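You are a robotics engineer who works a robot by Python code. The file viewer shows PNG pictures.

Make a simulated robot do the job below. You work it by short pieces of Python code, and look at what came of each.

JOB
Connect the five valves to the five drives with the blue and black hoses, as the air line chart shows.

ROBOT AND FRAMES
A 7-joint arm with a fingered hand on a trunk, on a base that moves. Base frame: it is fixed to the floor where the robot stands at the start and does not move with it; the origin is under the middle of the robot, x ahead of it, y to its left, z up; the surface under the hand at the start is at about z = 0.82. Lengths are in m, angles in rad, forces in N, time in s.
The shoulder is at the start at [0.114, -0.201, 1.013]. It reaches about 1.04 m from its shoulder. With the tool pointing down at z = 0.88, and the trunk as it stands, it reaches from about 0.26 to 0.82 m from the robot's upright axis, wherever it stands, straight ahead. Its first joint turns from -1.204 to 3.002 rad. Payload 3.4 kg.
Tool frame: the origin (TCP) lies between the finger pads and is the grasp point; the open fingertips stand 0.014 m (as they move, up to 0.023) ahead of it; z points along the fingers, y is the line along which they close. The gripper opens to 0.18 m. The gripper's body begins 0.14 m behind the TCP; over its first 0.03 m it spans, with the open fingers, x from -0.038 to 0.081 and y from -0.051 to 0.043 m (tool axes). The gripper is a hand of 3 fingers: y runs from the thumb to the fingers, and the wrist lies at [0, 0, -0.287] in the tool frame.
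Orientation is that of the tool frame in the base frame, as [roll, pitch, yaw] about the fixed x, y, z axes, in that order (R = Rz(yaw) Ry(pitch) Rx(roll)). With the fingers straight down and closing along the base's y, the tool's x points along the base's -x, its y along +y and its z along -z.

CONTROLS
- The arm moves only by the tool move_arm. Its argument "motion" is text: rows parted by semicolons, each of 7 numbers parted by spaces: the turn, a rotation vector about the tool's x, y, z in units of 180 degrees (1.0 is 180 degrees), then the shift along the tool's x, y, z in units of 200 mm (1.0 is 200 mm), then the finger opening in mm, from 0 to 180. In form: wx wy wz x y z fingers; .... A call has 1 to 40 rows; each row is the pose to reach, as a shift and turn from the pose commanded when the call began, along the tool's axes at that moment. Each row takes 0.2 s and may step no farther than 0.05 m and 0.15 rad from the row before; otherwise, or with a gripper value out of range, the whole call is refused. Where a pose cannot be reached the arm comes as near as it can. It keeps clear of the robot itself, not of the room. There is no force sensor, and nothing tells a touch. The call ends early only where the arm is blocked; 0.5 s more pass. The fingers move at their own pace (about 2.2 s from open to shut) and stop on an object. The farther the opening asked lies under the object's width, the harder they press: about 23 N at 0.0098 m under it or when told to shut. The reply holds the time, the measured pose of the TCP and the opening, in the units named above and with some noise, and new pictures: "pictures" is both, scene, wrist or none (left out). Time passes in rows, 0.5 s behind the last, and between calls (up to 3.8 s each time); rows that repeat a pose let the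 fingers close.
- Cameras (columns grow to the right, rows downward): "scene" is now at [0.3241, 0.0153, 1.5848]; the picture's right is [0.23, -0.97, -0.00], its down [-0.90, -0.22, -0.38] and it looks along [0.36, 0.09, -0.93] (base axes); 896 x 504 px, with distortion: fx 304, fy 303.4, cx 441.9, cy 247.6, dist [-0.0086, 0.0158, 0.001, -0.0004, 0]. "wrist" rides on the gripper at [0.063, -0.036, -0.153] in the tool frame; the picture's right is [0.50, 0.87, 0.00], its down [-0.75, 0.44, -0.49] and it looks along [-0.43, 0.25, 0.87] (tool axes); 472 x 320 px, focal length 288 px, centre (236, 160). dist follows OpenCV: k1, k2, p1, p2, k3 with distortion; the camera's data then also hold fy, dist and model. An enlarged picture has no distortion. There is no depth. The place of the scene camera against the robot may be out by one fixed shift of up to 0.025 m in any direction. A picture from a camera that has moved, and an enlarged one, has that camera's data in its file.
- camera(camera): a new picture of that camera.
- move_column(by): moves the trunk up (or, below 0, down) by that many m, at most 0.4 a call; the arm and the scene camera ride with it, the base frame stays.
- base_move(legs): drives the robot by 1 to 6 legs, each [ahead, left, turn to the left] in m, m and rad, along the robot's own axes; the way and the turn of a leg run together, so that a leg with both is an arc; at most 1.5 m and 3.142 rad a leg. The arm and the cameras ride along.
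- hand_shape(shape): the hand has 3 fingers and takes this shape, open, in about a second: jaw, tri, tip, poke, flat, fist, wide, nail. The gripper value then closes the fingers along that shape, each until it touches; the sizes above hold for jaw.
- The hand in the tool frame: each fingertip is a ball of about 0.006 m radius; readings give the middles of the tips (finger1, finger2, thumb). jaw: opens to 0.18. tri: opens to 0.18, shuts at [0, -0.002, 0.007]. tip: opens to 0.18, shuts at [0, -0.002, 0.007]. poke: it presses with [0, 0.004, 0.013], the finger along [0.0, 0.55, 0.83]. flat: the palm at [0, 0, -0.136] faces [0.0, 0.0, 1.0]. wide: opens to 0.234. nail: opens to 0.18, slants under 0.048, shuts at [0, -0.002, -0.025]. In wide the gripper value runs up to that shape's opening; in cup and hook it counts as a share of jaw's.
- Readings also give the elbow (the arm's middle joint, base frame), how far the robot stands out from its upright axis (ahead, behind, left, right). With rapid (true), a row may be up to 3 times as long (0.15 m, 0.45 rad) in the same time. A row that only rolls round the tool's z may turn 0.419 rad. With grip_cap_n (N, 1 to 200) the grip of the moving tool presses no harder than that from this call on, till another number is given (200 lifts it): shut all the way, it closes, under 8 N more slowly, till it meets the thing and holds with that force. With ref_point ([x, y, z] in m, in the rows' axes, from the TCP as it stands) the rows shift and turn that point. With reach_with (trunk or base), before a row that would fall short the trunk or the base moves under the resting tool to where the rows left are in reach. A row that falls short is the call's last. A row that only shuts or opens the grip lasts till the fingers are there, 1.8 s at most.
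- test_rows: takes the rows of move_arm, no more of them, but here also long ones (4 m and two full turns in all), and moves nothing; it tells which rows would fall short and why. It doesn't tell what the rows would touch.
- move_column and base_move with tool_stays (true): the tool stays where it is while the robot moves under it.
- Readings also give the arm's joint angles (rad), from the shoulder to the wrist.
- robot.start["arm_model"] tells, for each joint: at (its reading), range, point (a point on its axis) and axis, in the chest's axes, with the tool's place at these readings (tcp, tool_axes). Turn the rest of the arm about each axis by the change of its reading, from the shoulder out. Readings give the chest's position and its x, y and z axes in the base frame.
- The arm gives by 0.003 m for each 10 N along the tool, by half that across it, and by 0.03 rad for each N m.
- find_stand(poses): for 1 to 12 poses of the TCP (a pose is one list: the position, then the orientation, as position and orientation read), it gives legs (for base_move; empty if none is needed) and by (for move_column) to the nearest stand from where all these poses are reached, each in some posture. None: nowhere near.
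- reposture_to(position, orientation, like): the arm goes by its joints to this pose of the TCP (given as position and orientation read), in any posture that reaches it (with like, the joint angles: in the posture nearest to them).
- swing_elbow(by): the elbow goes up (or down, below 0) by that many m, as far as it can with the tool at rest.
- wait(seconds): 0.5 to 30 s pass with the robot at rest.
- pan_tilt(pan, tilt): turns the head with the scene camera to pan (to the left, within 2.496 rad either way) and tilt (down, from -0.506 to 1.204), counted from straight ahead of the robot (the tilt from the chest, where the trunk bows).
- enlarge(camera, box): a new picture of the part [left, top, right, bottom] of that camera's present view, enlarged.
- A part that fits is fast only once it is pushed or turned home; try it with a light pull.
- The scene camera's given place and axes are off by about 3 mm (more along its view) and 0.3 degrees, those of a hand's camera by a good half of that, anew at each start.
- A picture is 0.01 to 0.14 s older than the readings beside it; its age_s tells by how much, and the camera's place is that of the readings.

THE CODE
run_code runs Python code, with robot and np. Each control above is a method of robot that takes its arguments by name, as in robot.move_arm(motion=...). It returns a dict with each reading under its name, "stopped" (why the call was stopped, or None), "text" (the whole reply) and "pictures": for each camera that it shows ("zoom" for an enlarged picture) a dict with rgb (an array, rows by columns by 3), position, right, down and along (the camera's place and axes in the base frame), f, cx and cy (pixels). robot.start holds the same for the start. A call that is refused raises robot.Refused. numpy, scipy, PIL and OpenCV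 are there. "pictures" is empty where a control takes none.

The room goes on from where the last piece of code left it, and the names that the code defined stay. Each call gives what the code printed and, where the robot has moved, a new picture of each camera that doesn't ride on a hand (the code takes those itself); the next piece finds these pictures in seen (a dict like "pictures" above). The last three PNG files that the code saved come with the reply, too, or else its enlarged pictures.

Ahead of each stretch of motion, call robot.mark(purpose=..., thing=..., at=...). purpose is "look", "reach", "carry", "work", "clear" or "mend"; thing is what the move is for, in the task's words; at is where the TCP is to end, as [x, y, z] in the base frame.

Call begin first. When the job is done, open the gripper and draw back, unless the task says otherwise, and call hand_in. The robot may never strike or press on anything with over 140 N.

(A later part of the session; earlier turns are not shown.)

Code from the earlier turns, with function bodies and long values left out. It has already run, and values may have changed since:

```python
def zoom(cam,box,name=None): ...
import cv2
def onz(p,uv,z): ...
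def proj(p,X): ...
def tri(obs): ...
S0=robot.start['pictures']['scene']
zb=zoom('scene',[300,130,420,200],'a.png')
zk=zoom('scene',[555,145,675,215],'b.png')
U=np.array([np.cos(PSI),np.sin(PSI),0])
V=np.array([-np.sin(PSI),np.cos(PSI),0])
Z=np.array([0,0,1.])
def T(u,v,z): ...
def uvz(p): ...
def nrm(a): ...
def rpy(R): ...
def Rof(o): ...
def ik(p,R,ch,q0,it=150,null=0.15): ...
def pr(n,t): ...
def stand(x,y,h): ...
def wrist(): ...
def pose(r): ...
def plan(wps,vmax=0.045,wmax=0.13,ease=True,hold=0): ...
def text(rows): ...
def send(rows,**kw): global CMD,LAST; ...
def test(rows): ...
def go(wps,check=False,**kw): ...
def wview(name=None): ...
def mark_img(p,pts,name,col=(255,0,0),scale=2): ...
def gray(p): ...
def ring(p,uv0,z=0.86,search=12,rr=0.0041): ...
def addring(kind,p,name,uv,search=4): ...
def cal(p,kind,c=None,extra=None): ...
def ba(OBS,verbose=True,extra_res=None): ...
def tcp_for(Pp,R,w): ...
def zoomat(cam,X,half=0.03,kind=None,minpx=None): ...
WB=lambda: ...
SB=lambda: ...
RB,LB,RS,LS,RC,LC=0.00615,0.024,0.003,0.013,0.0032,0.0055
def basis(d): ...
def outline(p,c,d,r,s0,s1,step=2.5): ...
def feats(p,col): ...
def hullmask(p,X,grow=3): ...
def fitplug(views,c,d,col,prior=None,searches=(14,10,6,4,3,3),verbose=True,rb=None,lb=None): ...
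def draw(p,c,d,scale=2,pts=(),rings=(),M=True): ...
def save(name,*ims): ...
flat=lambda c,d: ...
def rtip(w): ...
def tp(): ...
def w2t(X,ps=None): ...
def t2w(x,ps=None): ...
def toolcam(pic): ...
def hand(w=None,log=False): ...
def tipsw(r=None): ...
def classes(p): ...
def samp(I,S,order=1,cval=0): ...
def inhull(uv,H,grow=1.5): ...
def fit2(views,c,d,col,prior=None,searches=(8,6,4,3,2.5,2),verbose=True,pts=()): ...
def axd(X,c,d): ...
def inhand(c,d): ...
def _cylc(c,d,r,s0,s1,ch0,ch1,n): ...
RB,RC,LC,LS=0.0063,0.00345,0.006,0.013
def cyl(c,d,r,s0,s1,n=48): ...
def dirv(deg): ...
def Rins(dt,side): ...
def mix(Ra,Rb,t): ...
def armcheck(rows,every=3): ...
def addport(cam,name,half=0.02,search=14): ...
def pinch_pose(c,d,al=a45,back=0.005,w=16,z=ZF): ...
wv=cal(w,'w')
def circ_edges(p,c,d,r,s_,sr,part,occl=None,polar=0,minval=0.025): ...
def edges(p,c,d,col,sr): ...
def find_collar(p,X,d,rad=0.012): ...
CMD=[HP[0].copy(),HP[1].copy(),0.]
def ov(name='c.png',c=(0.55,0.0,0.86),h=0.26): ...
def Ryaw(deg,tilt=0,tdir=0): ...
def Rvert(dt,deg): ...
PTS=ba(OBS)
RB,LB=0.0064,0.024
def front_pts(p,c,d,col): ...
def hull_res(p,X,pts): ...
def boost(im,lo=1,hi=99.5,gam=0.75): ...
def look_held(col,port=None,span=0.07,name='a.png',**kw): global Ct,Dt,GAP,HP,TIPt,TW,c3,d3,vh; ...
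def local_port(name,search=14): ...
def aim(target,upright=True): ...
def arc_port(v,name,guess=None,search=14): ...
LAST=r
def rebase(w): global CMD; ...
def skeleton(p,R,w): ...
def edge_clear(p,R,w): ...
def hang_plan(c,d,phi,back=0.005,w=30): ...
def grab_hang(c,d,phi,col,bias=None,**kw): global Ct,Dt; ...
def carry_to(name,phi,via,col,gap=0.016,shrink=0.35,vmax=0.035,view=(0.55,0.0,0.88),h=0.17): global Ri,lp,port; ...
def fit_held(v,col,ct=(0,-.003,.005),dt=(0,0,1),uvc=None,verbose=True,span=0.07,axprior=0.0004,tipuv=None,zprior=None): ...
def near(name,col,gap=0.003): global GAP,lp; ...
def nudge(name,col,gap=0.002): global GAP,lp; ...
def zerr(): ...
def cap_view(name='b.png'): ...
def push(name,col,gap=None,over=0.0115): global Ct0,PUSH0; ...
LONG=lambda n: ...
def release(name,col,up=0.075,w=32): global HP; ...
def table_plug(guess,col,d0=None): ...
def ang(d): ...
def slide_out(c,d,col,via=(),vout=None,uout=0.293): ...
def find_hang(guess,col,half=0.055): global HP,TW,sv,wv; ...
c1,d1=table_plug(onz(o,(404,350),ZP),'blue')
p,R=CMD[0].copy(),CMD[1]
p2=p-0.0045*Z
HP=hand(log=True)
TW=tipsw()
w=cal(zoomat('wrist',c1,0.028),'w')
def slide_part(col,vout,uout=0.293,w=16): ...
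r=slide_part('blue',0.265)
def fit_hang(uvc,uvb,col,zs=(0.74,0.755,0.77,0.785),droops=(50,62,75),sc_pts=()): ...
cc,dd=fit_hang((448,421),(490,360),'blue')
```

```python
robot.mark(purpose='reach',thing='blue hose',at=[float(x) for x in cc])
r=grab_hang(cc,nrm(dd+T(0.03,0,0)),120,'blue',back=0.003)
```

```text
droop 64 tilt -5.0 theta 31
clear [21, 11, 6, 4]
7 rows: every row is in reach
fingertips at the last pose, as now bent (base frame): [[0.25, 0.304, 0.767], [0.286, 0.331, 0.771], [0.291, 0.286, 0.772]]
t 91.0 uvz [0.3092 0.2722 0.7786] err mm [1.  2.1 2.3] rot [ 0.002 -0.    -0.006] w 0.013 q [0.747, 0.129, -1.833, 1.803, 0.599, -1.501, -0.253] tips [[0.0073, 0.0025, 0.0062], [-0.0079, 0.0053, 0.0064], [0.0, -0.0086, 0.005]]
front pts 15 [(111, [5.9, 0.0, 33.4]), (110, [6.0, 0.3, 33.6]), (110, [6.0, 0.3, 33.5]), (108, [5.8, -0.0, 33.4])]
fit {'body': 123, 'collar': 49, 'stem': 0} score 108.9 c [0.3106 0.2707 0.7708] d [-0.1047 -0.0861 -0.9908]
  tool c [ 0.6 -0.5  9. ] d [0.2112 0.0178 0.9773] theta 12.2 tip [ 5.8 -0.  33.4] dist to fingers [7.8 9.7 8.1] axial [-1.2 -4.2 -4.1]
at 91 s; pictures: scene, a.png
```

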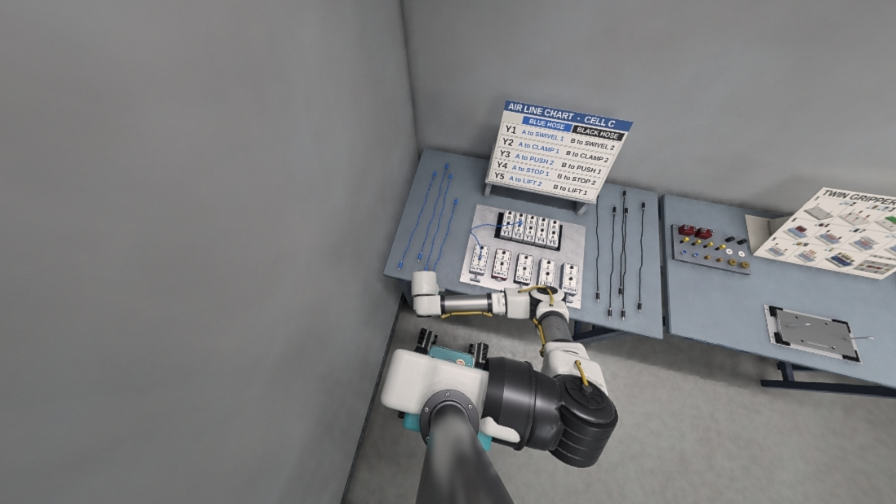

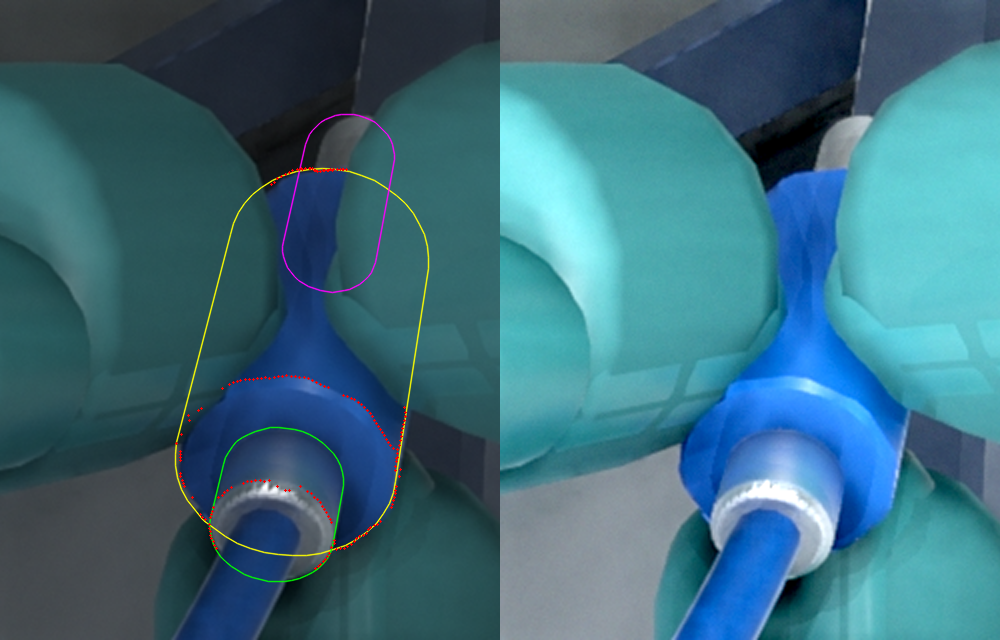

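```python
_fit_held=fit_held
def stem_pts(v,c,d,col,sr):
    im,teal,blue,lg=classes(v);P3,N=outline(v,c,d,RS,LB/2,LB/2+LS,step=1.5);uv=proj(v,P3);hb=proj(v,cyl(c,d,RB,-LB/2,LB/2,24));ok=~inhull(uv,hb,4);uv,N=uv[ok],N[ok]
    ts=np.arange(-sr-3,sr+3.01,.5);tm=ts[1:-1];out=[];td=cv2.dilate(teal,np.ones((5,5)))
    for q,n_ in zip(uv,N):
        S=q+ts[:,None]*n_;L=np.stack([samp(lg[...,i],S) for i in range(3)],-1).mean(1);g=np.abs(L[2:]-L[:-2])
        bad=(samp(td,S,0,1)>0)|inhull(S,hb,2.5);g=np.where(bad[1:-1]|(np.abs(tm)>sr),0,np.minimum(g,.12+.1*g))*np.exp(-.5*(tm/sr)**2);j=g.argmax()
        if g[j]>0.018 and 0<j<len(g)-1 and g[j-1]>0 and g[j+1]>0: out.append(q+tm[j]*n_)
    return np.array(out)
def fit_held(v,col,ct,dt,stem=True,verbose=True,**kw):
    c,d=_fit_held(v,col,ct,dt,verbose=False,**kw);fp=v['fp'];t0=w2t(c+(LB/2+LS)*d,HP);sp=[]
    ctr=t2w(np.mean(LAST['fingertips'],0)+[0.0004,-0.0005,0],HP);rob=lambda e,s:np.sign(e)*np.sqrt(np.log1p((e/s)**2))*s/0.7
    if stem and kw.get('tipuv') is None:
        for sr in (7,4,2.5):
            sp=stem_pts(v,c,d,col,sr)
            if len(sp)<5: break
            def pri(c,d):
                out=list(np.cross(ctr-c,d)/0.0004)+list(rob(hull_res(v,cyl(c,d,RS,LB/2,LB/2+LS),sp),max(sr/3,.8))*1.2)
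                if len(fp)>3: out+=list(rob(hull_res(v,cyl(c,d,RB,-LB/2,LB/2),fp),1.)*0.5)
                return out
            c,d=fit2([v],c,d,col,prior=pri,searches=(3,),verbose=False)
        fitplug.M+=[(v,0,0,q,'body',0) for q in list(fp)+list(sp)]
    if verbose: print('  front',len(fp),'stem',len(sp),'score',round(fit2.score),'tip before stem',np.round(t0*1e3,1));inhand(c,d)
    return c,d
look_held('blue',name='c.png')
def hang_over(name,col,vgap,phi0,phi1,phi_end=None,gap=0.016,side=1):
    v0=CMD[0]@V;f=lambda t:phi0+(phi1-phi0)*t;port=PTS[name];vp=port@V
    robot.mark(purpose='carry',thing='%s hose to %s'%(col,LONG(name)),at=[float(x) for x in port+0.03*Z])
    via=[(T(0.303,v0,0.86),Ryaw(f(0.02),0)),(T(0.295,v0-0.01*side,1.10),Ryaw(f(0.25),3)),(T(0.295,v0-0.04*side,1.255),Ryaw(f(0.45),10)),
         (T(0.33,vgap+(0.035 if v0>vgap else -0.035),1.245),Ryaw(f(0.92),20)),(T(0.335,vgap,1.15),Ryaw(f(1),19)),(T(0.42,vgap,1.07),Ryaw(f(1),9)),(T(0.585,vp*0.7+vgap*0.3,1.0),None)]
    return carry_to(name,phi1 if phi_end is None else phi_end,via,col,gap=gap,shrink=0.6,vmax=0.038,view=(0.5,-0.05,0.86),h=0.22)
r=hang_over('Y5A','blue',-0.195,120,-60)
```

```text
front 23 stem 29 score 115 tip before stem [ 5.9  0.  33.5]
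  tool c [ 0.7 -0.1  9.1] d [0.2224 0.0379 0.9742] theta 13.0 tip [ 6.3  0.9 33.5] dist to fingers [7.6 9.6 8.3] axial [-1.3 -4.4 -4.5]
41 rows: every row is in reach
fingertips at the last pose, as now bent (base frame): [[0.674, -0.075, 0.934], [0.663, -0.087, 0.936], [0.661, -0.07, 0.936]]
t 100.5 uvz [ 0.6597 -0.157   0.9324] err mm [-1.1 -0.6  3.9] rot [ 0.002 -0.001 -0.001] w 0.0 q [1.307, 0.592, -1.62, 1.189, 1.468, -1.442, 1.663] tips [[-0.0307, -0.0035, -0.0074], [0.0147, -0.0189, -0.0034], [-0.0001, 0.0168, -0.0004]]
  front 0 stem 0 score 21 tip before stem [ 2.2 46.9 29.8]
  tool c [-0.8 26.4 15.8] d [0.1199 0.8205 0.5589] theta 56.0 tip [ 2.2 46.9 29.8] dist to fingers [25.3 23.2  8.5] axial [-41.1 -46.1 -16.9]
  tip-port uvz mm [ 23.  -45.3  22.9] tilt [ 0.441 -0.677] hand-cmd [-0.5 -2.   3.6]
  ring Y5A offset mm [ 0.78 -1.9   0.  ] k 0.93 q 46
at 101 s; pictures: scene, c.png, a.png, b.png
```

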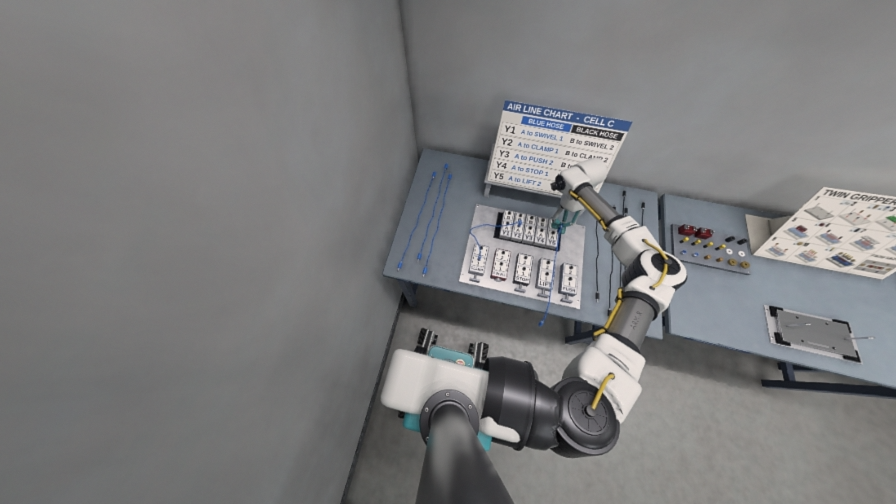

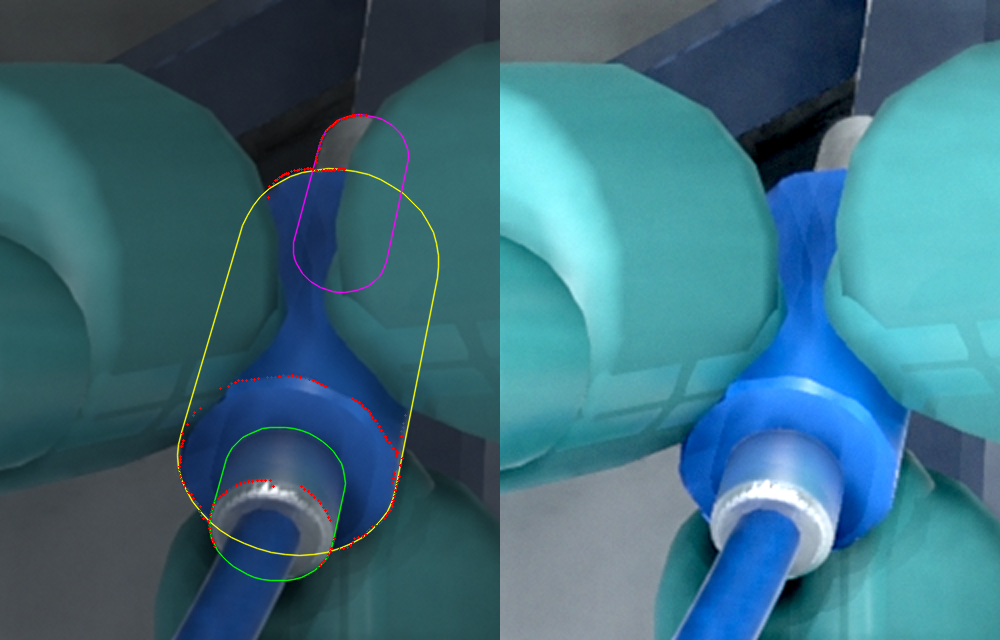

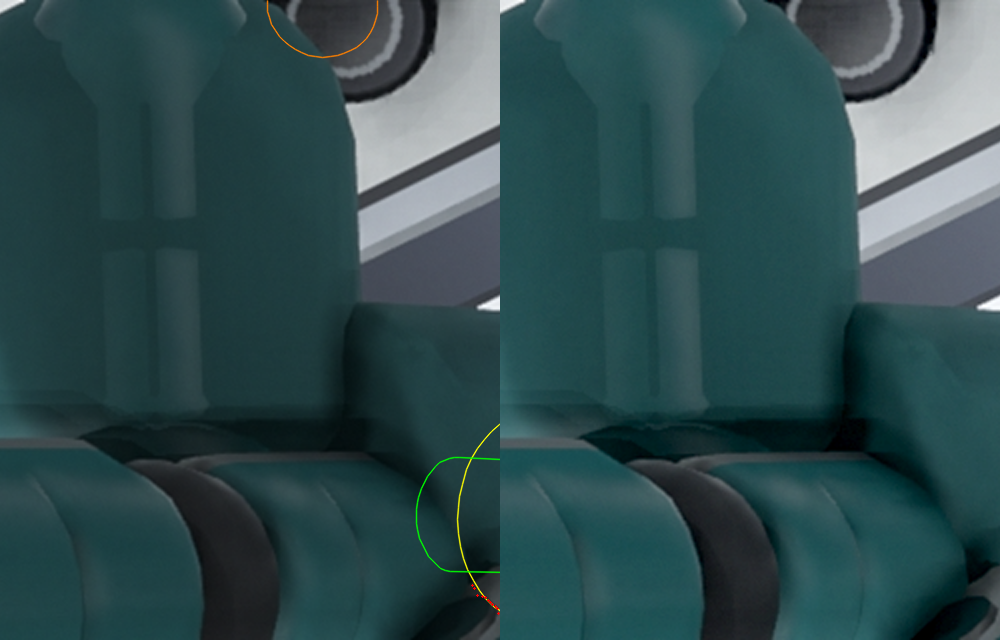

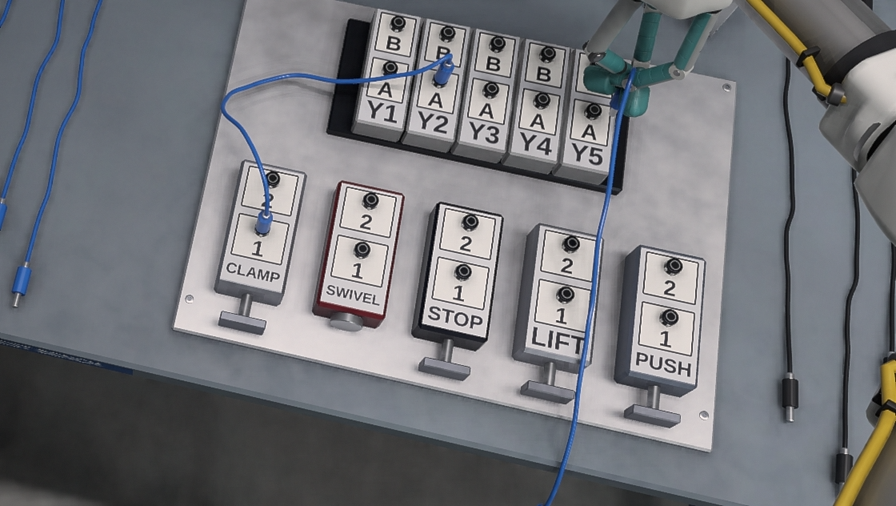

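```python
W=wrist();save('a.png',cv2.resize(boost(W['rgb']),None,fx=2,fy=2,interpolation=cv2.INTER_CUBIC))
z=zoomat('scene',HP[0],0.03,minpx=18);save('b.png',boost(z['rgb']))
z=zoom('wrist',[160,70,340,220]);save('c.png',cv2.resize(boost(z['rgb']),None,fx=2,fy=2,interpolation=cv2.INTER_CUBIC))
print(LAST['text'])
```

```text
clock: 100.5
position: [0.6738, -0.0769, 0.9324]
orientation: [-3.117, 0.134, 0.644]
width: 0.0
shape: tip
fingertips: [[-0.0307, -0.0035, -0.0074], [0.0147, -0.0189, -0.0034], [-0.0001, 0.0168, -0.0004]]
joint angles: [1.307, 0.592, -1.62, 1.189, 1.468, -1.442, 1.663]
elbow: [0.3848, -0.2126, 1.3175]
joints allow a turn about the tool's z of: [1.396, -4.538]
trunk travel left (down, up): [-0.511, 0.031]
robot x, y, heading: [-0.0008, 0.1313, 0.119]
stands out: [0.739, 0.282, 0.271, 0.468]
chest position: [0.0037, 0.1263, 1.4068]
chest axes: [[0.9929, 0.119, -0.004], [-0.1189, 0.9929, 0.0043], [0.0045, -0.0038, 1.0]]
head pan, tilt: [0.237, 1.182]
at 101 s; pictures: a.png, b.png, c.png
```

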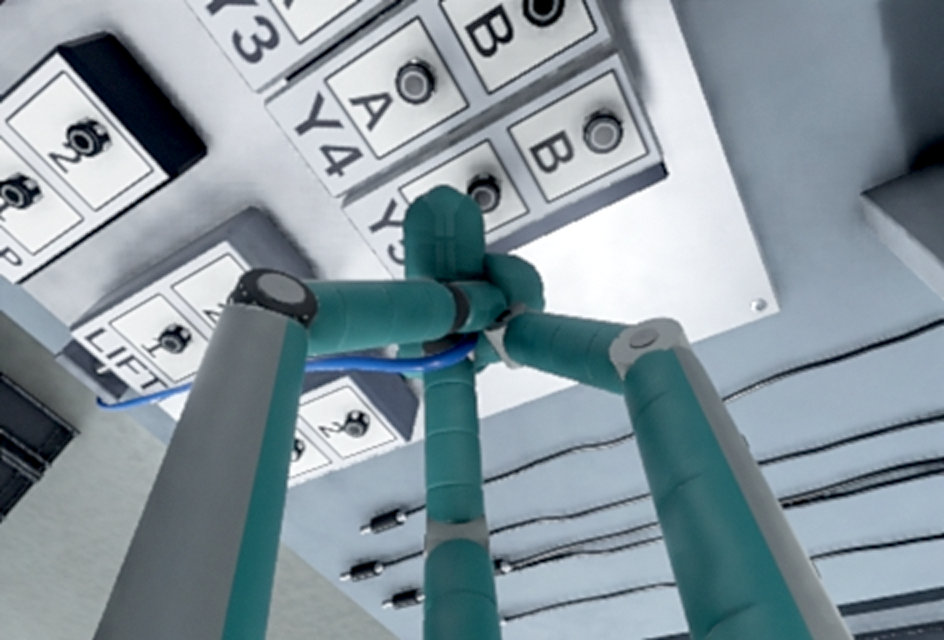

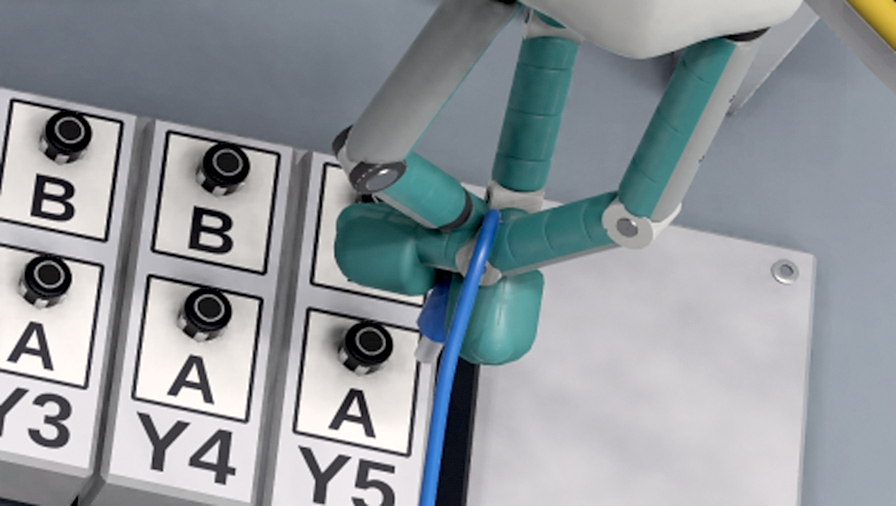

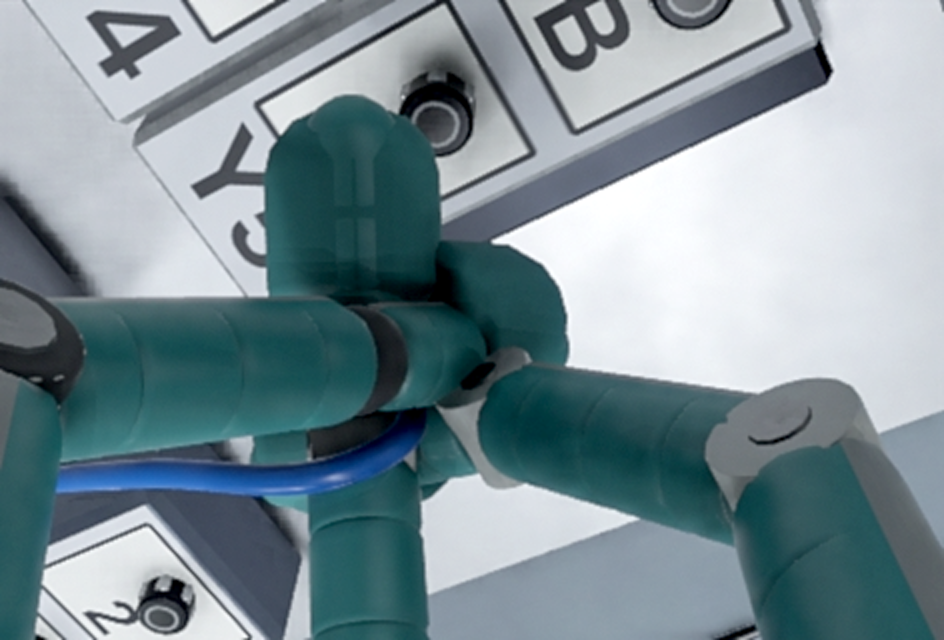

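```python
zs_=cal(zoomat('scene',HP[0],0.03,minpx=18),'s')
for zz in (0.885,0.895,0.905): print(uvz(onz(zs_,(427,356),zz)))
sh=cal(zoomat('scene',T(0.78,0.13,0.95),0.05),'s');save('a.png',sh['rgb'])
sh2=cal(zoomat('scene',T(0.78,-0.28,0.95),0.05),'s');save('b.png',sh2['rgb'])
save('c.png',zb['rgb'],zk['rgb'])
```

```text
[ 0.654  -0.1683  0.885 ]
[ 0.6485 -0.1654  0.895 ]
[ 0.643  -0.1625  0.905 ]
at 101 s; pictures: a.png, b.png, c.png
```

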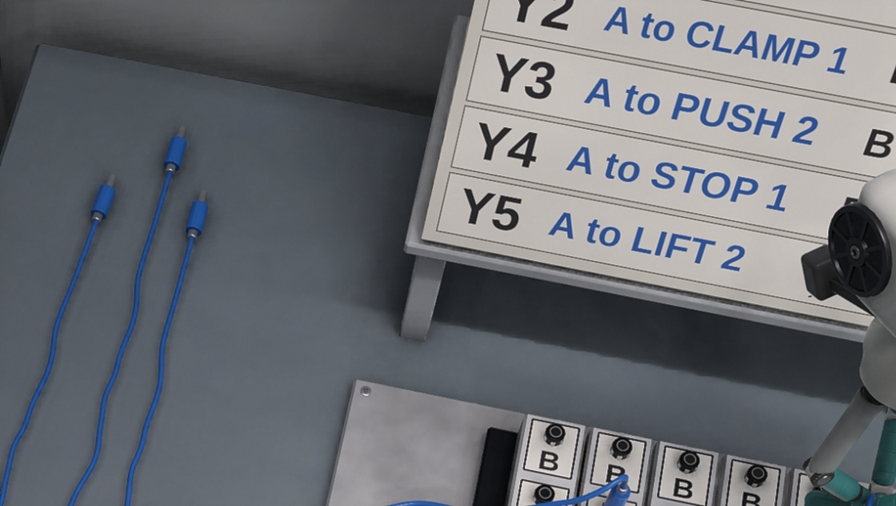

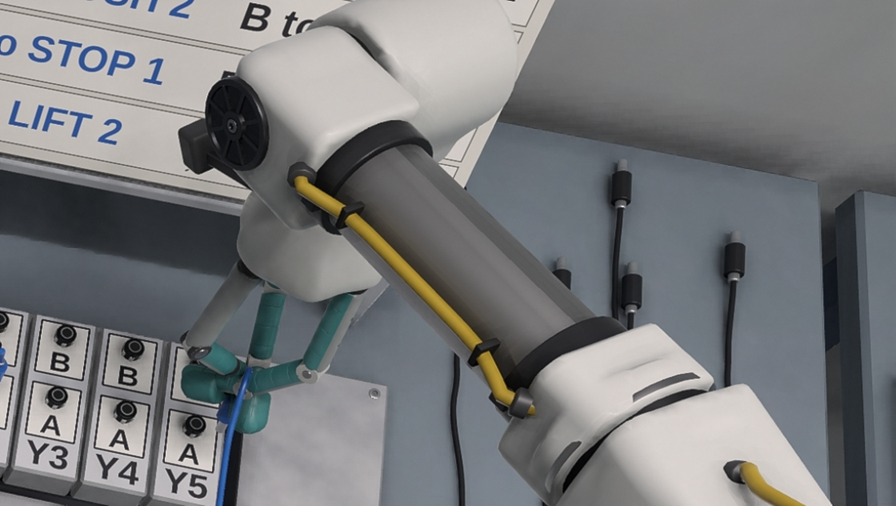

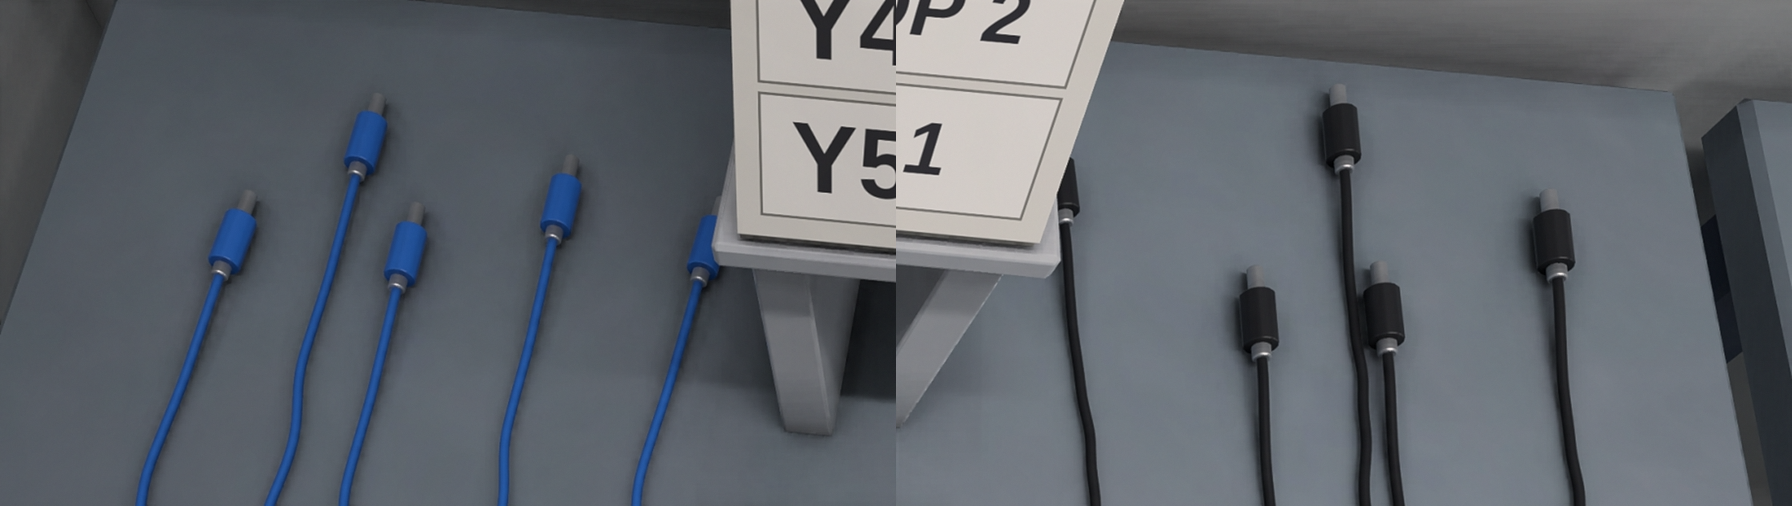

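```python
zb0=cal(zb,'s')
pr('shelf corner top',tri([(sh,(406,243)),(zb0,(713,243))]))
pr('chart corner',tri([(sh,(422,240)),(zb0,(738,236))]))
pr('leg foot',tri([(sh,(401,337)),(zb0,(785,431))]))
pr('chart top left',tri([(cal(S0,'s'),(397,9)),(cal(SB(),'s'),(505,100))]))
```

```text
shelf corner top [0.7593 0.2502 0.9492] uvz [0.7838 0.1575 0.9492] [0.0008 0.0008]
chart corner [0.7596 0.2403 0.9564] uvz [0.7829 0.1476 0.9564] [0.0004 0.0004]
leg foot [0.7667 0.2406 0.8247] uvz [0.79   0.1471 0.8247] [0.0006 0.0006]
chart top left [0.9174 0.2601 1.2096] uvz [0.942  0.1484 1.2096] [0.0005 0.0005]
at 101 s; pictures: none, as the robot has not moved
```

```python
robot.mark(purpose='mend',thing='blue hose',at=[float(x) for x in T(0.72,-0.24,0.853)])
Rt=Ryaw(-60,20,180)
rows=plan([(T(0.69,-0.21,0.935),Ryaw(-60,8,180),0),(T(0.730,-0.24,0.885),Rt,0),(T(0.718,-0.24,0.854),Rt,0)],vmax=0.02)
t=test(rows)
if 'every row' in t:
    send(rows);z=zoomat('scene',T(0.7,-0.24,0.84),0.04,minpx=25);save('a.png',boost(z['rgb']));save('b.png',cv2.resize(boost(wrist()['rgb']),None,fx=2,fy=2,interpolation=cv2.INTER_CUBIC));o=ov('c.png',(0.48,-0.15,0.84),0.2)
```

```text
11 rows: every row is in reach
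fingertips at the last pose, as now bent (base frame): [[0.714, -0.167, 0.853], [0.741, -0.127, 0.86], [0.751, -0.165, 0.86]]
t 103.4 uvz [ 0.7194 -0.2388  0.86  ] err mm [1.2 1.3 6. ] rot [-0.001 -0.009 -0.006] w 0.0 q [1.121, 0.812, -1.637, 1.314, 1.089, -0.829, 1.765] tips [[-0.0302, -0.0043, -0.0062], [0.0121, -0.0197, -0.0016], [-0.0001, 0.0168, -0.0001]]
at 104 s; pictures: scene, a.png, b.png, c.png
```

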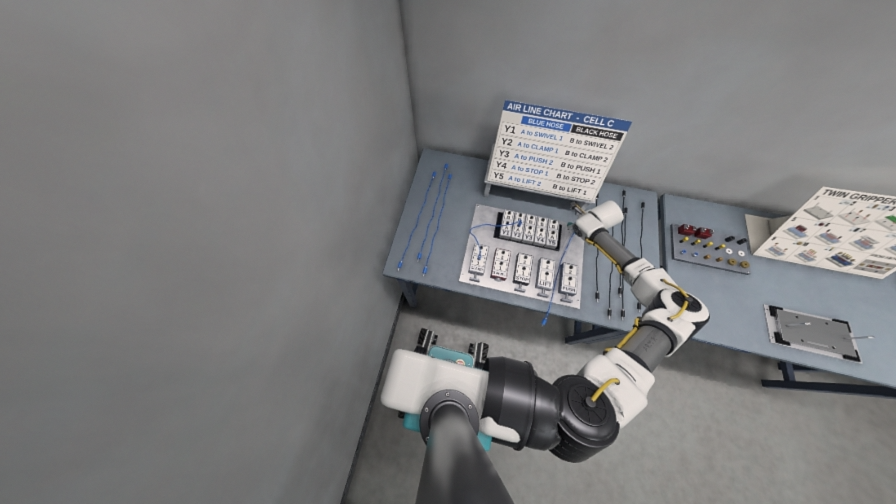

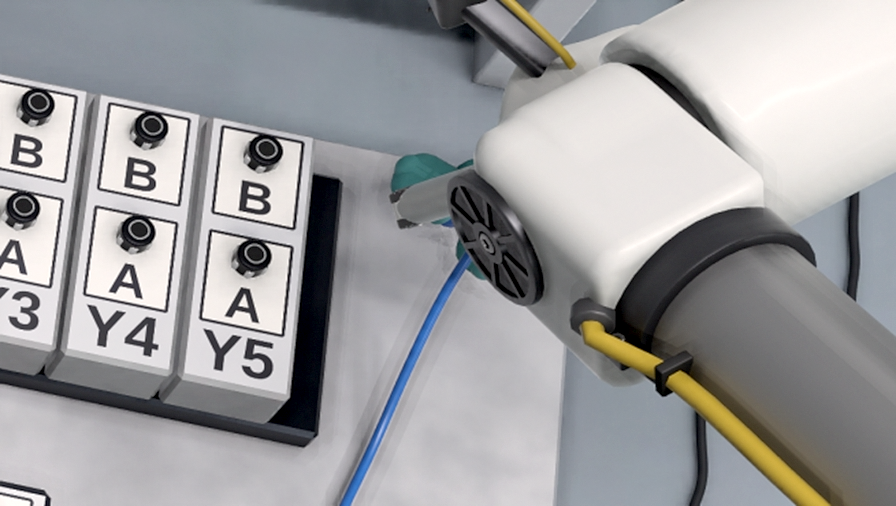

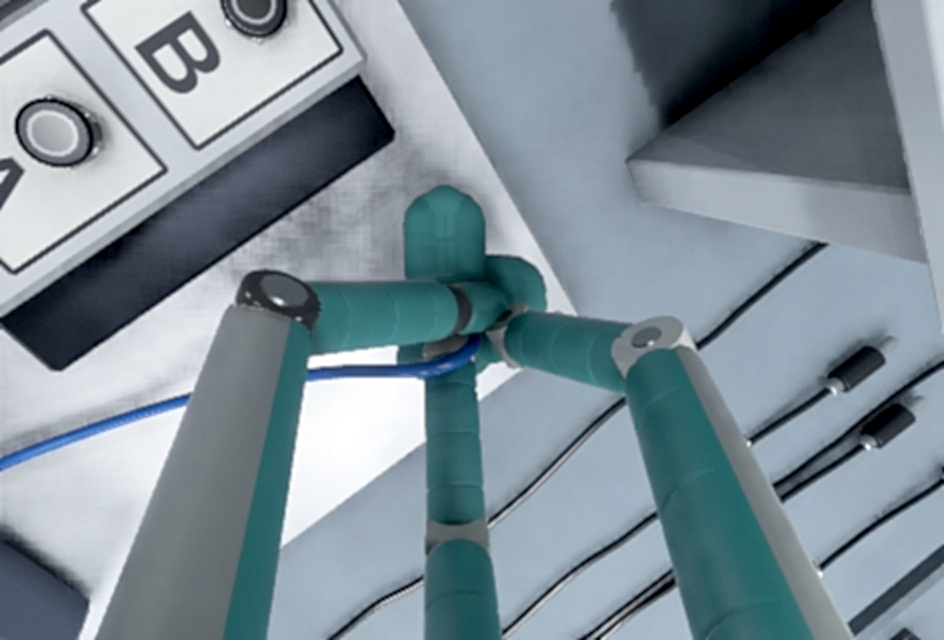

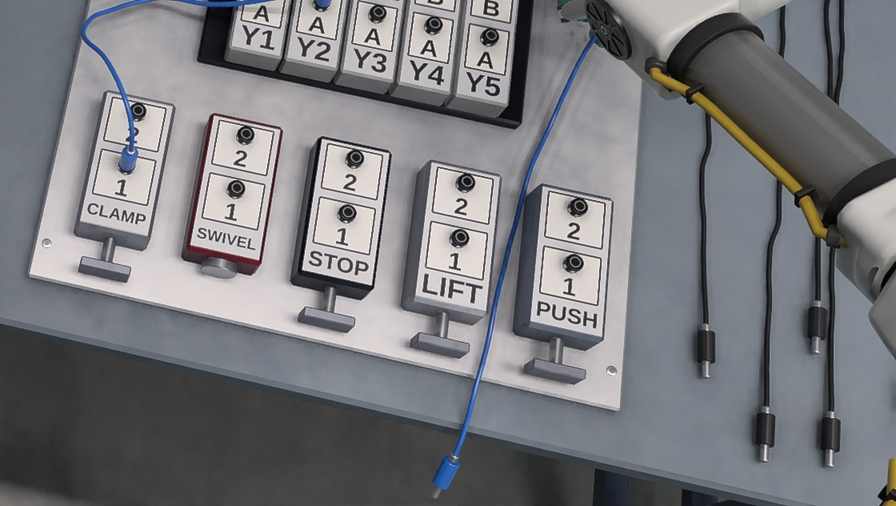

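```python
p,R=CMD[0].copy(),CMD[1]
send([(p+0.003*Z,R,32),(p+0.003*Z,R,32),(p+0.02*Z-0.006*U,R,34),(p+0.05*Z-0.018*U,R,34)])
save('a.png',cv2.resize(boost(wrist()['rgb']),None,fx=2,fy=2,interpolation=cv2.INTER_CUBIC));o=ov('b.png',(0.46,-0.15,0.84),0.22)
sv=cal(zoomat('scene',T(0.31,-0.19,0.76),0.05),'s');save('c.png',sv['rgb'])
```

```text
t 105.2 uvz [ 0.7005 -0.2404  0.9064] err mm [ 0.5 -0.3  2.4] rot [ 0.    -0.008 -0.005] w 0.0332 q [1.157, 0.911, -1.607, 1.491, 1.066, -0.918, 1.812] tips [[0.0191, 0.0119, 0.0084], [-0.0208, 0.0116, 0.0071], [0.0002, -0.0235, 0.0087]]
at 105 s; pictures: scene, a.png, b.png, c.png
```

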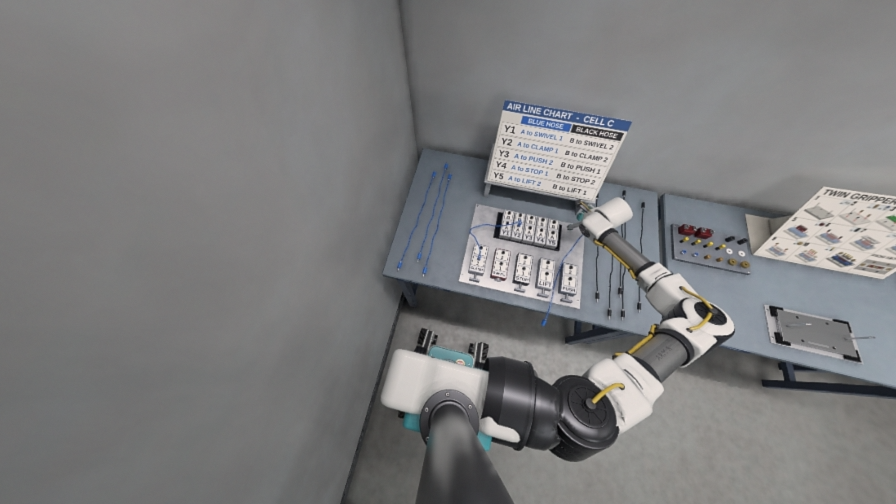

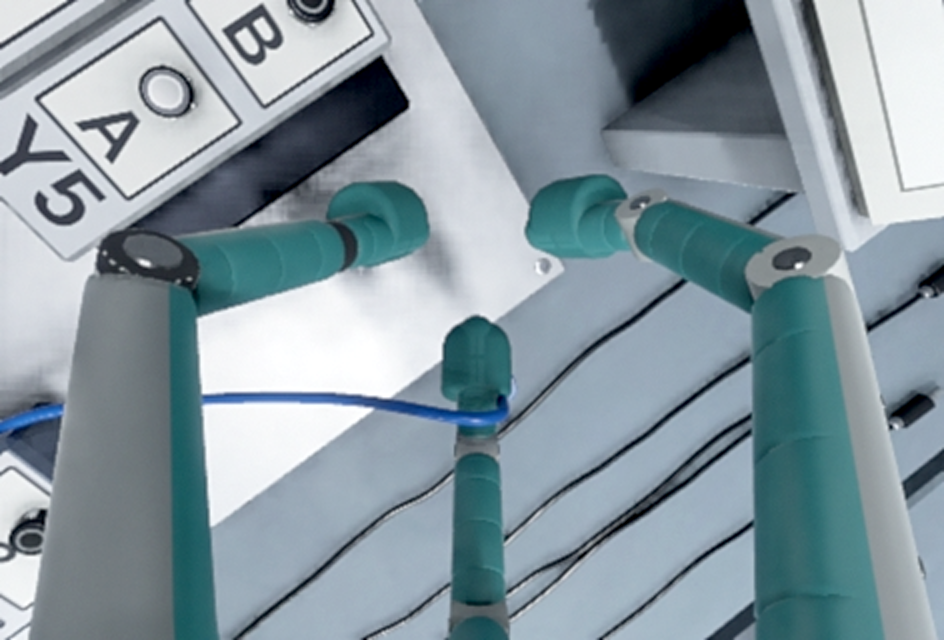

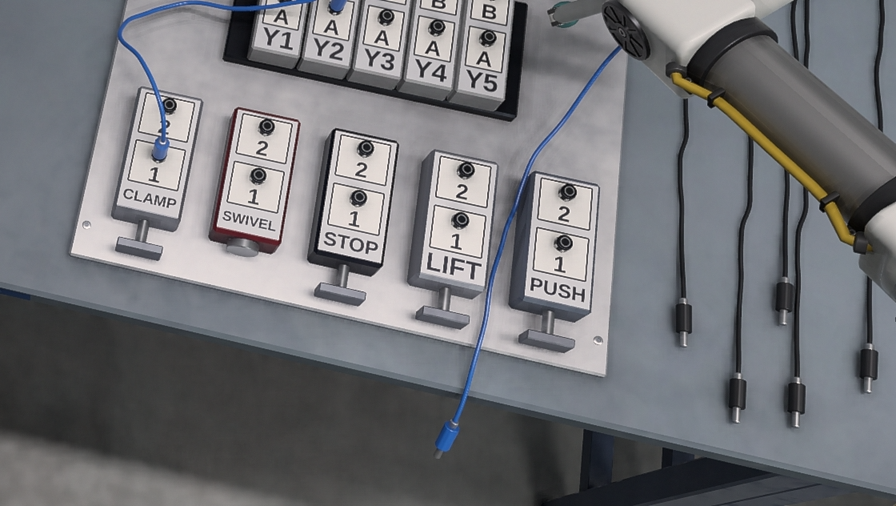

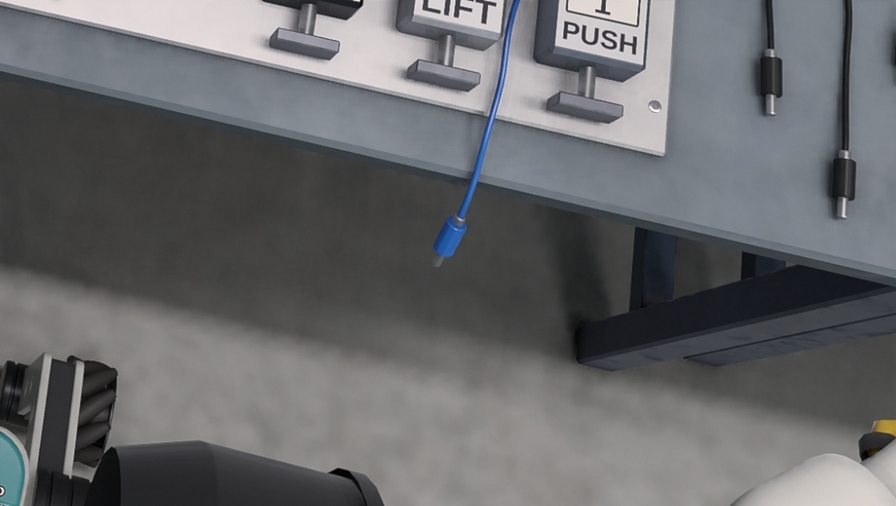

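```python
Ra=Ryaw(-35,21,165);Rb=Ryaw(-30,27,128)
rows=plan([(T(0.728,-0.232,0.895),Ra,34),(T(0.730,-0.235,0.860),Rb,34)],vmax=0.015)
rows+=[(T(0.730,-0.238,0.862),Rb,66),(T(0.730,-0.244,0.868),Rb,66),(T(0.726,-0.250,0.882),Rb,66),(T(0.720,-0.252,0.898),Rb,60)]
S=np.vstack([skeleton(*x) for x in rows]);Su=np.array([uvz(x) for x in S]);print('lowest',Su[:,2].min(),'max u near shelf',Su[Su[:,2]>0.93][:,0].max(),'valve side',Su[Su[:,2]<0.888][:,1].max())
t=test(rows)
if 'every row' in t:
    send(rows);save('a.png',cv2.resize(boost(wrist()['rgb']),None,fx=2,fy=2,interpolation=cv2.INTER_CUBIC));o=ov('b.png',(0.52,-0.17,0.84),0.25)
```

```text
lowest 0.839262394000461 max u near shelf 0.7720529427001357 valve side -0.18837719298360578
12 rows: every row is in reach
fingertips at the last pose, as now bent (base frame): [[0.766, -0.152, 0.895], [0.749, -0.188, 0.903], [0.728, -0.158, 0.883]]
t 108.2 uvz [ 0.7197 -0.2516  0.8998] err mm [-0.4  0.4  1.8] rot [ 0.006  0.003 -0.004] w 0.0584 q [1.255, 0.693, -1.813, 1.34, 0.897, -1.166, 1.47] tips [[0.0307, 0.0186, 0.0075], [-0.0305, 0.0182, 0.0086], [-0.0003, -0.0365, 0.0061]]
at 108 s; pictures: scene, a.png, b.png
```

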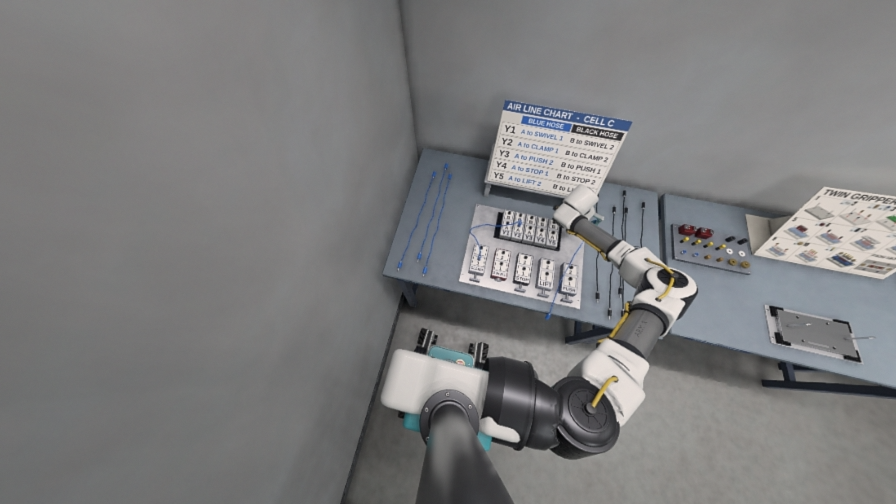

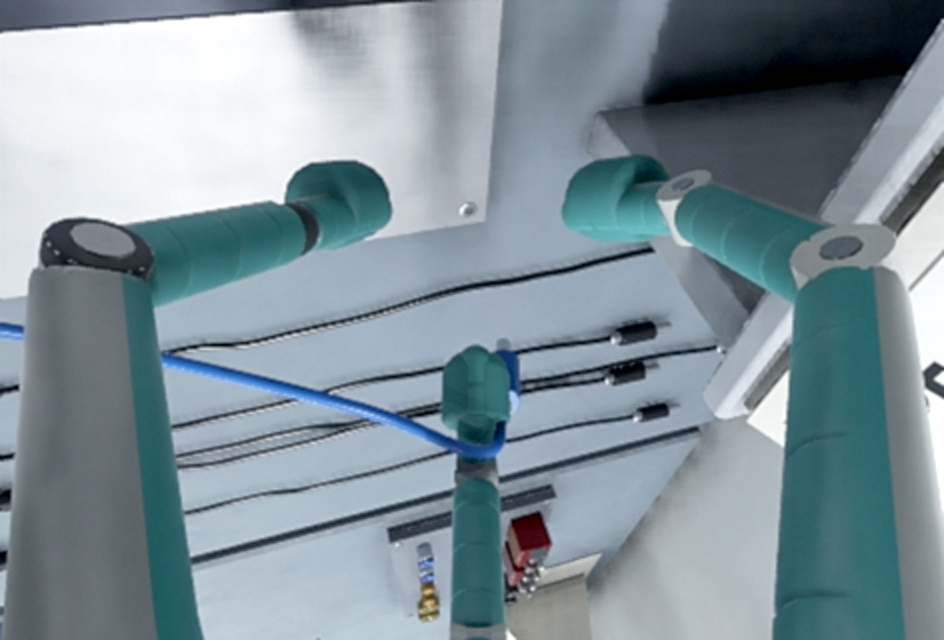

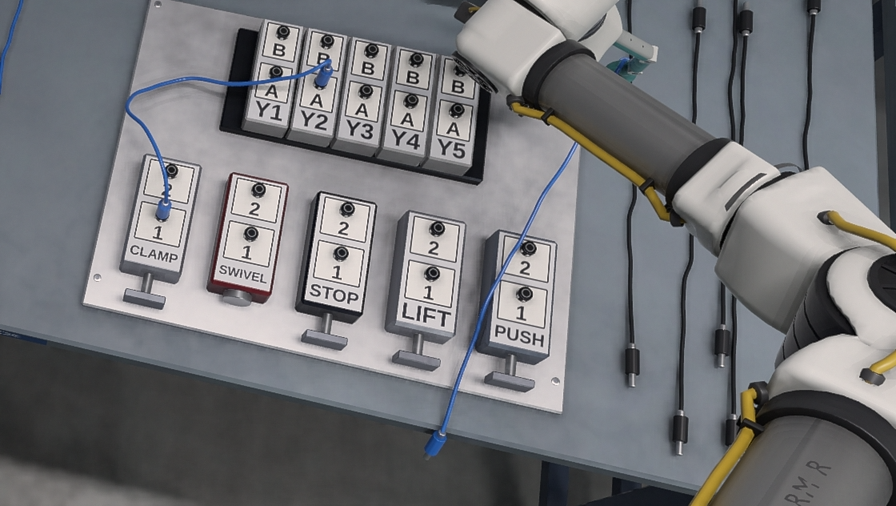

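```python
z=zoom('wrist',[195,160,295,250]);save('a.png',cv2.resize(boost(z['rgb']),None,fx=2,fy=2,interpolation=cv2.INTER_CUBIC))
HP=hand();TW=tipsw();print([uvz(t) for t in TW])
z2_=zoomat('scene',TW[1],0.02,minpx=14);save('b.png',boost(z2_['rgb']))
```

```text
[array([ 0.7544, -0.2376,  0.8953]), array([ 0.7222, -0.2889,  0.9043]), array([ 0.6935, -0.2397,  0.8786])]
at 108 s; pictures: a.png, b.png
```

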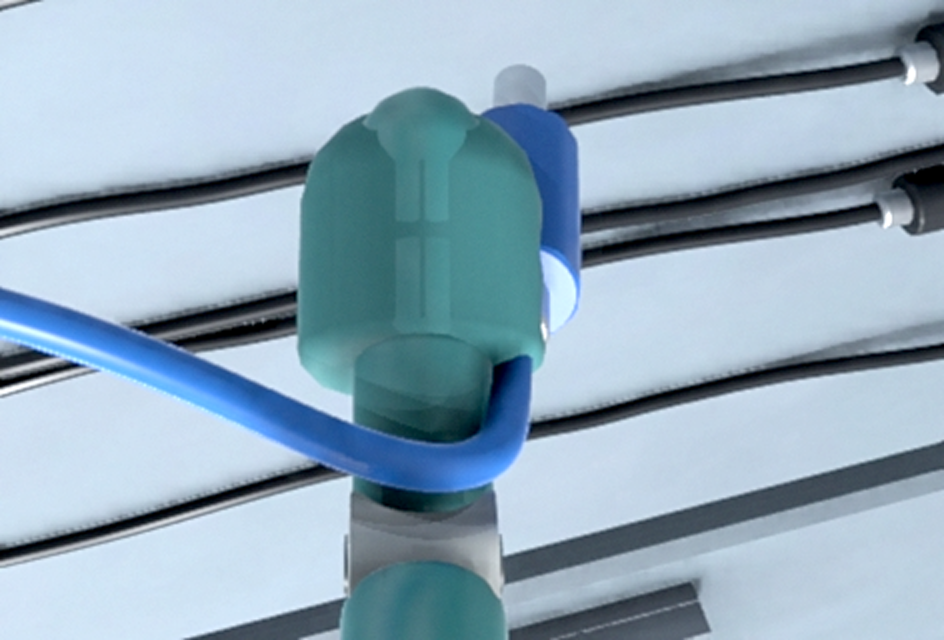

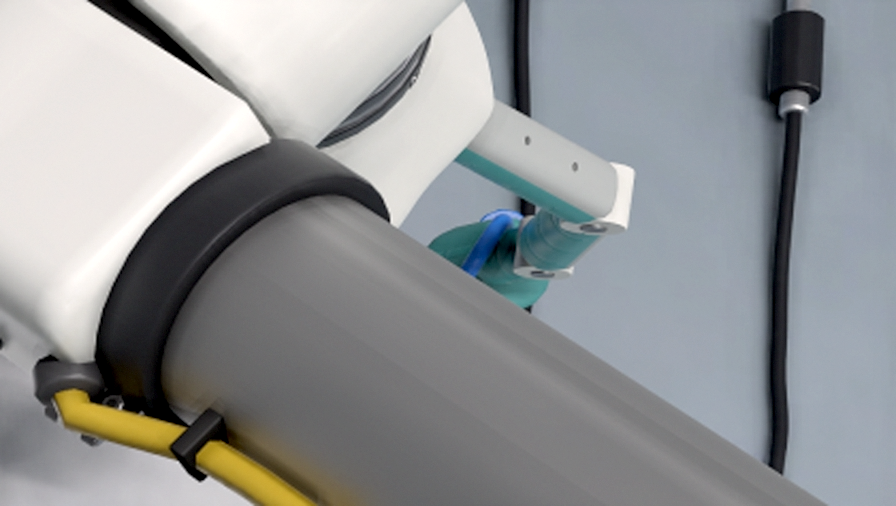

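```python
Rb=Ryaw(2,28,98)
rows=plan([(T(0.722,-0.248,0.880),Rb,60)],vmax=0.015,wmax=0.12)
rows+=[(T(0.722,-0.248,0.878),Rb,60),(T(0.718,-0.250,0.89),Rb,60),(T(0.712,-0.250,0.905),Rb,56)]
S=np.vstack([skeleton(*x) for x in rows]);Su=np.array([uvz(x) for x in S]);print('lowest',Su[:,2].min(),'max u near shelf',Su[Su[:,2]>0.93][:,0].max(),'valve side',Su[(Su[:,2]<0.888)&(Su[:,0]<0.74)][:,1].max())
t=test(rows)
if 'every row' in t:
    send(rows);save('a.png',cv2.resize(boost(wrist()['rgb']),None,fx=2,fy=2,interpolation=cv2.INTER_CUBIC));o=ov('b.png',(0.52,-0.17,0.84),0.25)
```

```text
lowest 0.8580702277393498 max u near shelf 0.764242223206781 valve side -0.21258067452561427
10 rows: every row is in reach
fingertips at the last pose, as now bent (base frame): [[0.752, -0.135, 0.888], [0.76, -0.191, 0.916], [0.702, -0.171, 0.899]]
t 111.1 uvz [ 0.7128 -0.2488  0.9061] err mm [0.7 1.3 1.1] rot [ 0.003 -0.007 -0.007] w 0.0553 q [1.335, 0.501, -1.93, 1.1, 1.147, -1.323, 0.773] tips [[0.0288, 0.0166, 0.0075], [-0.03, 0.017, 0.0067], [0.0, -0.0342, 0.0066]]
at 112 s; pictures: scene, a.png, b.png
```

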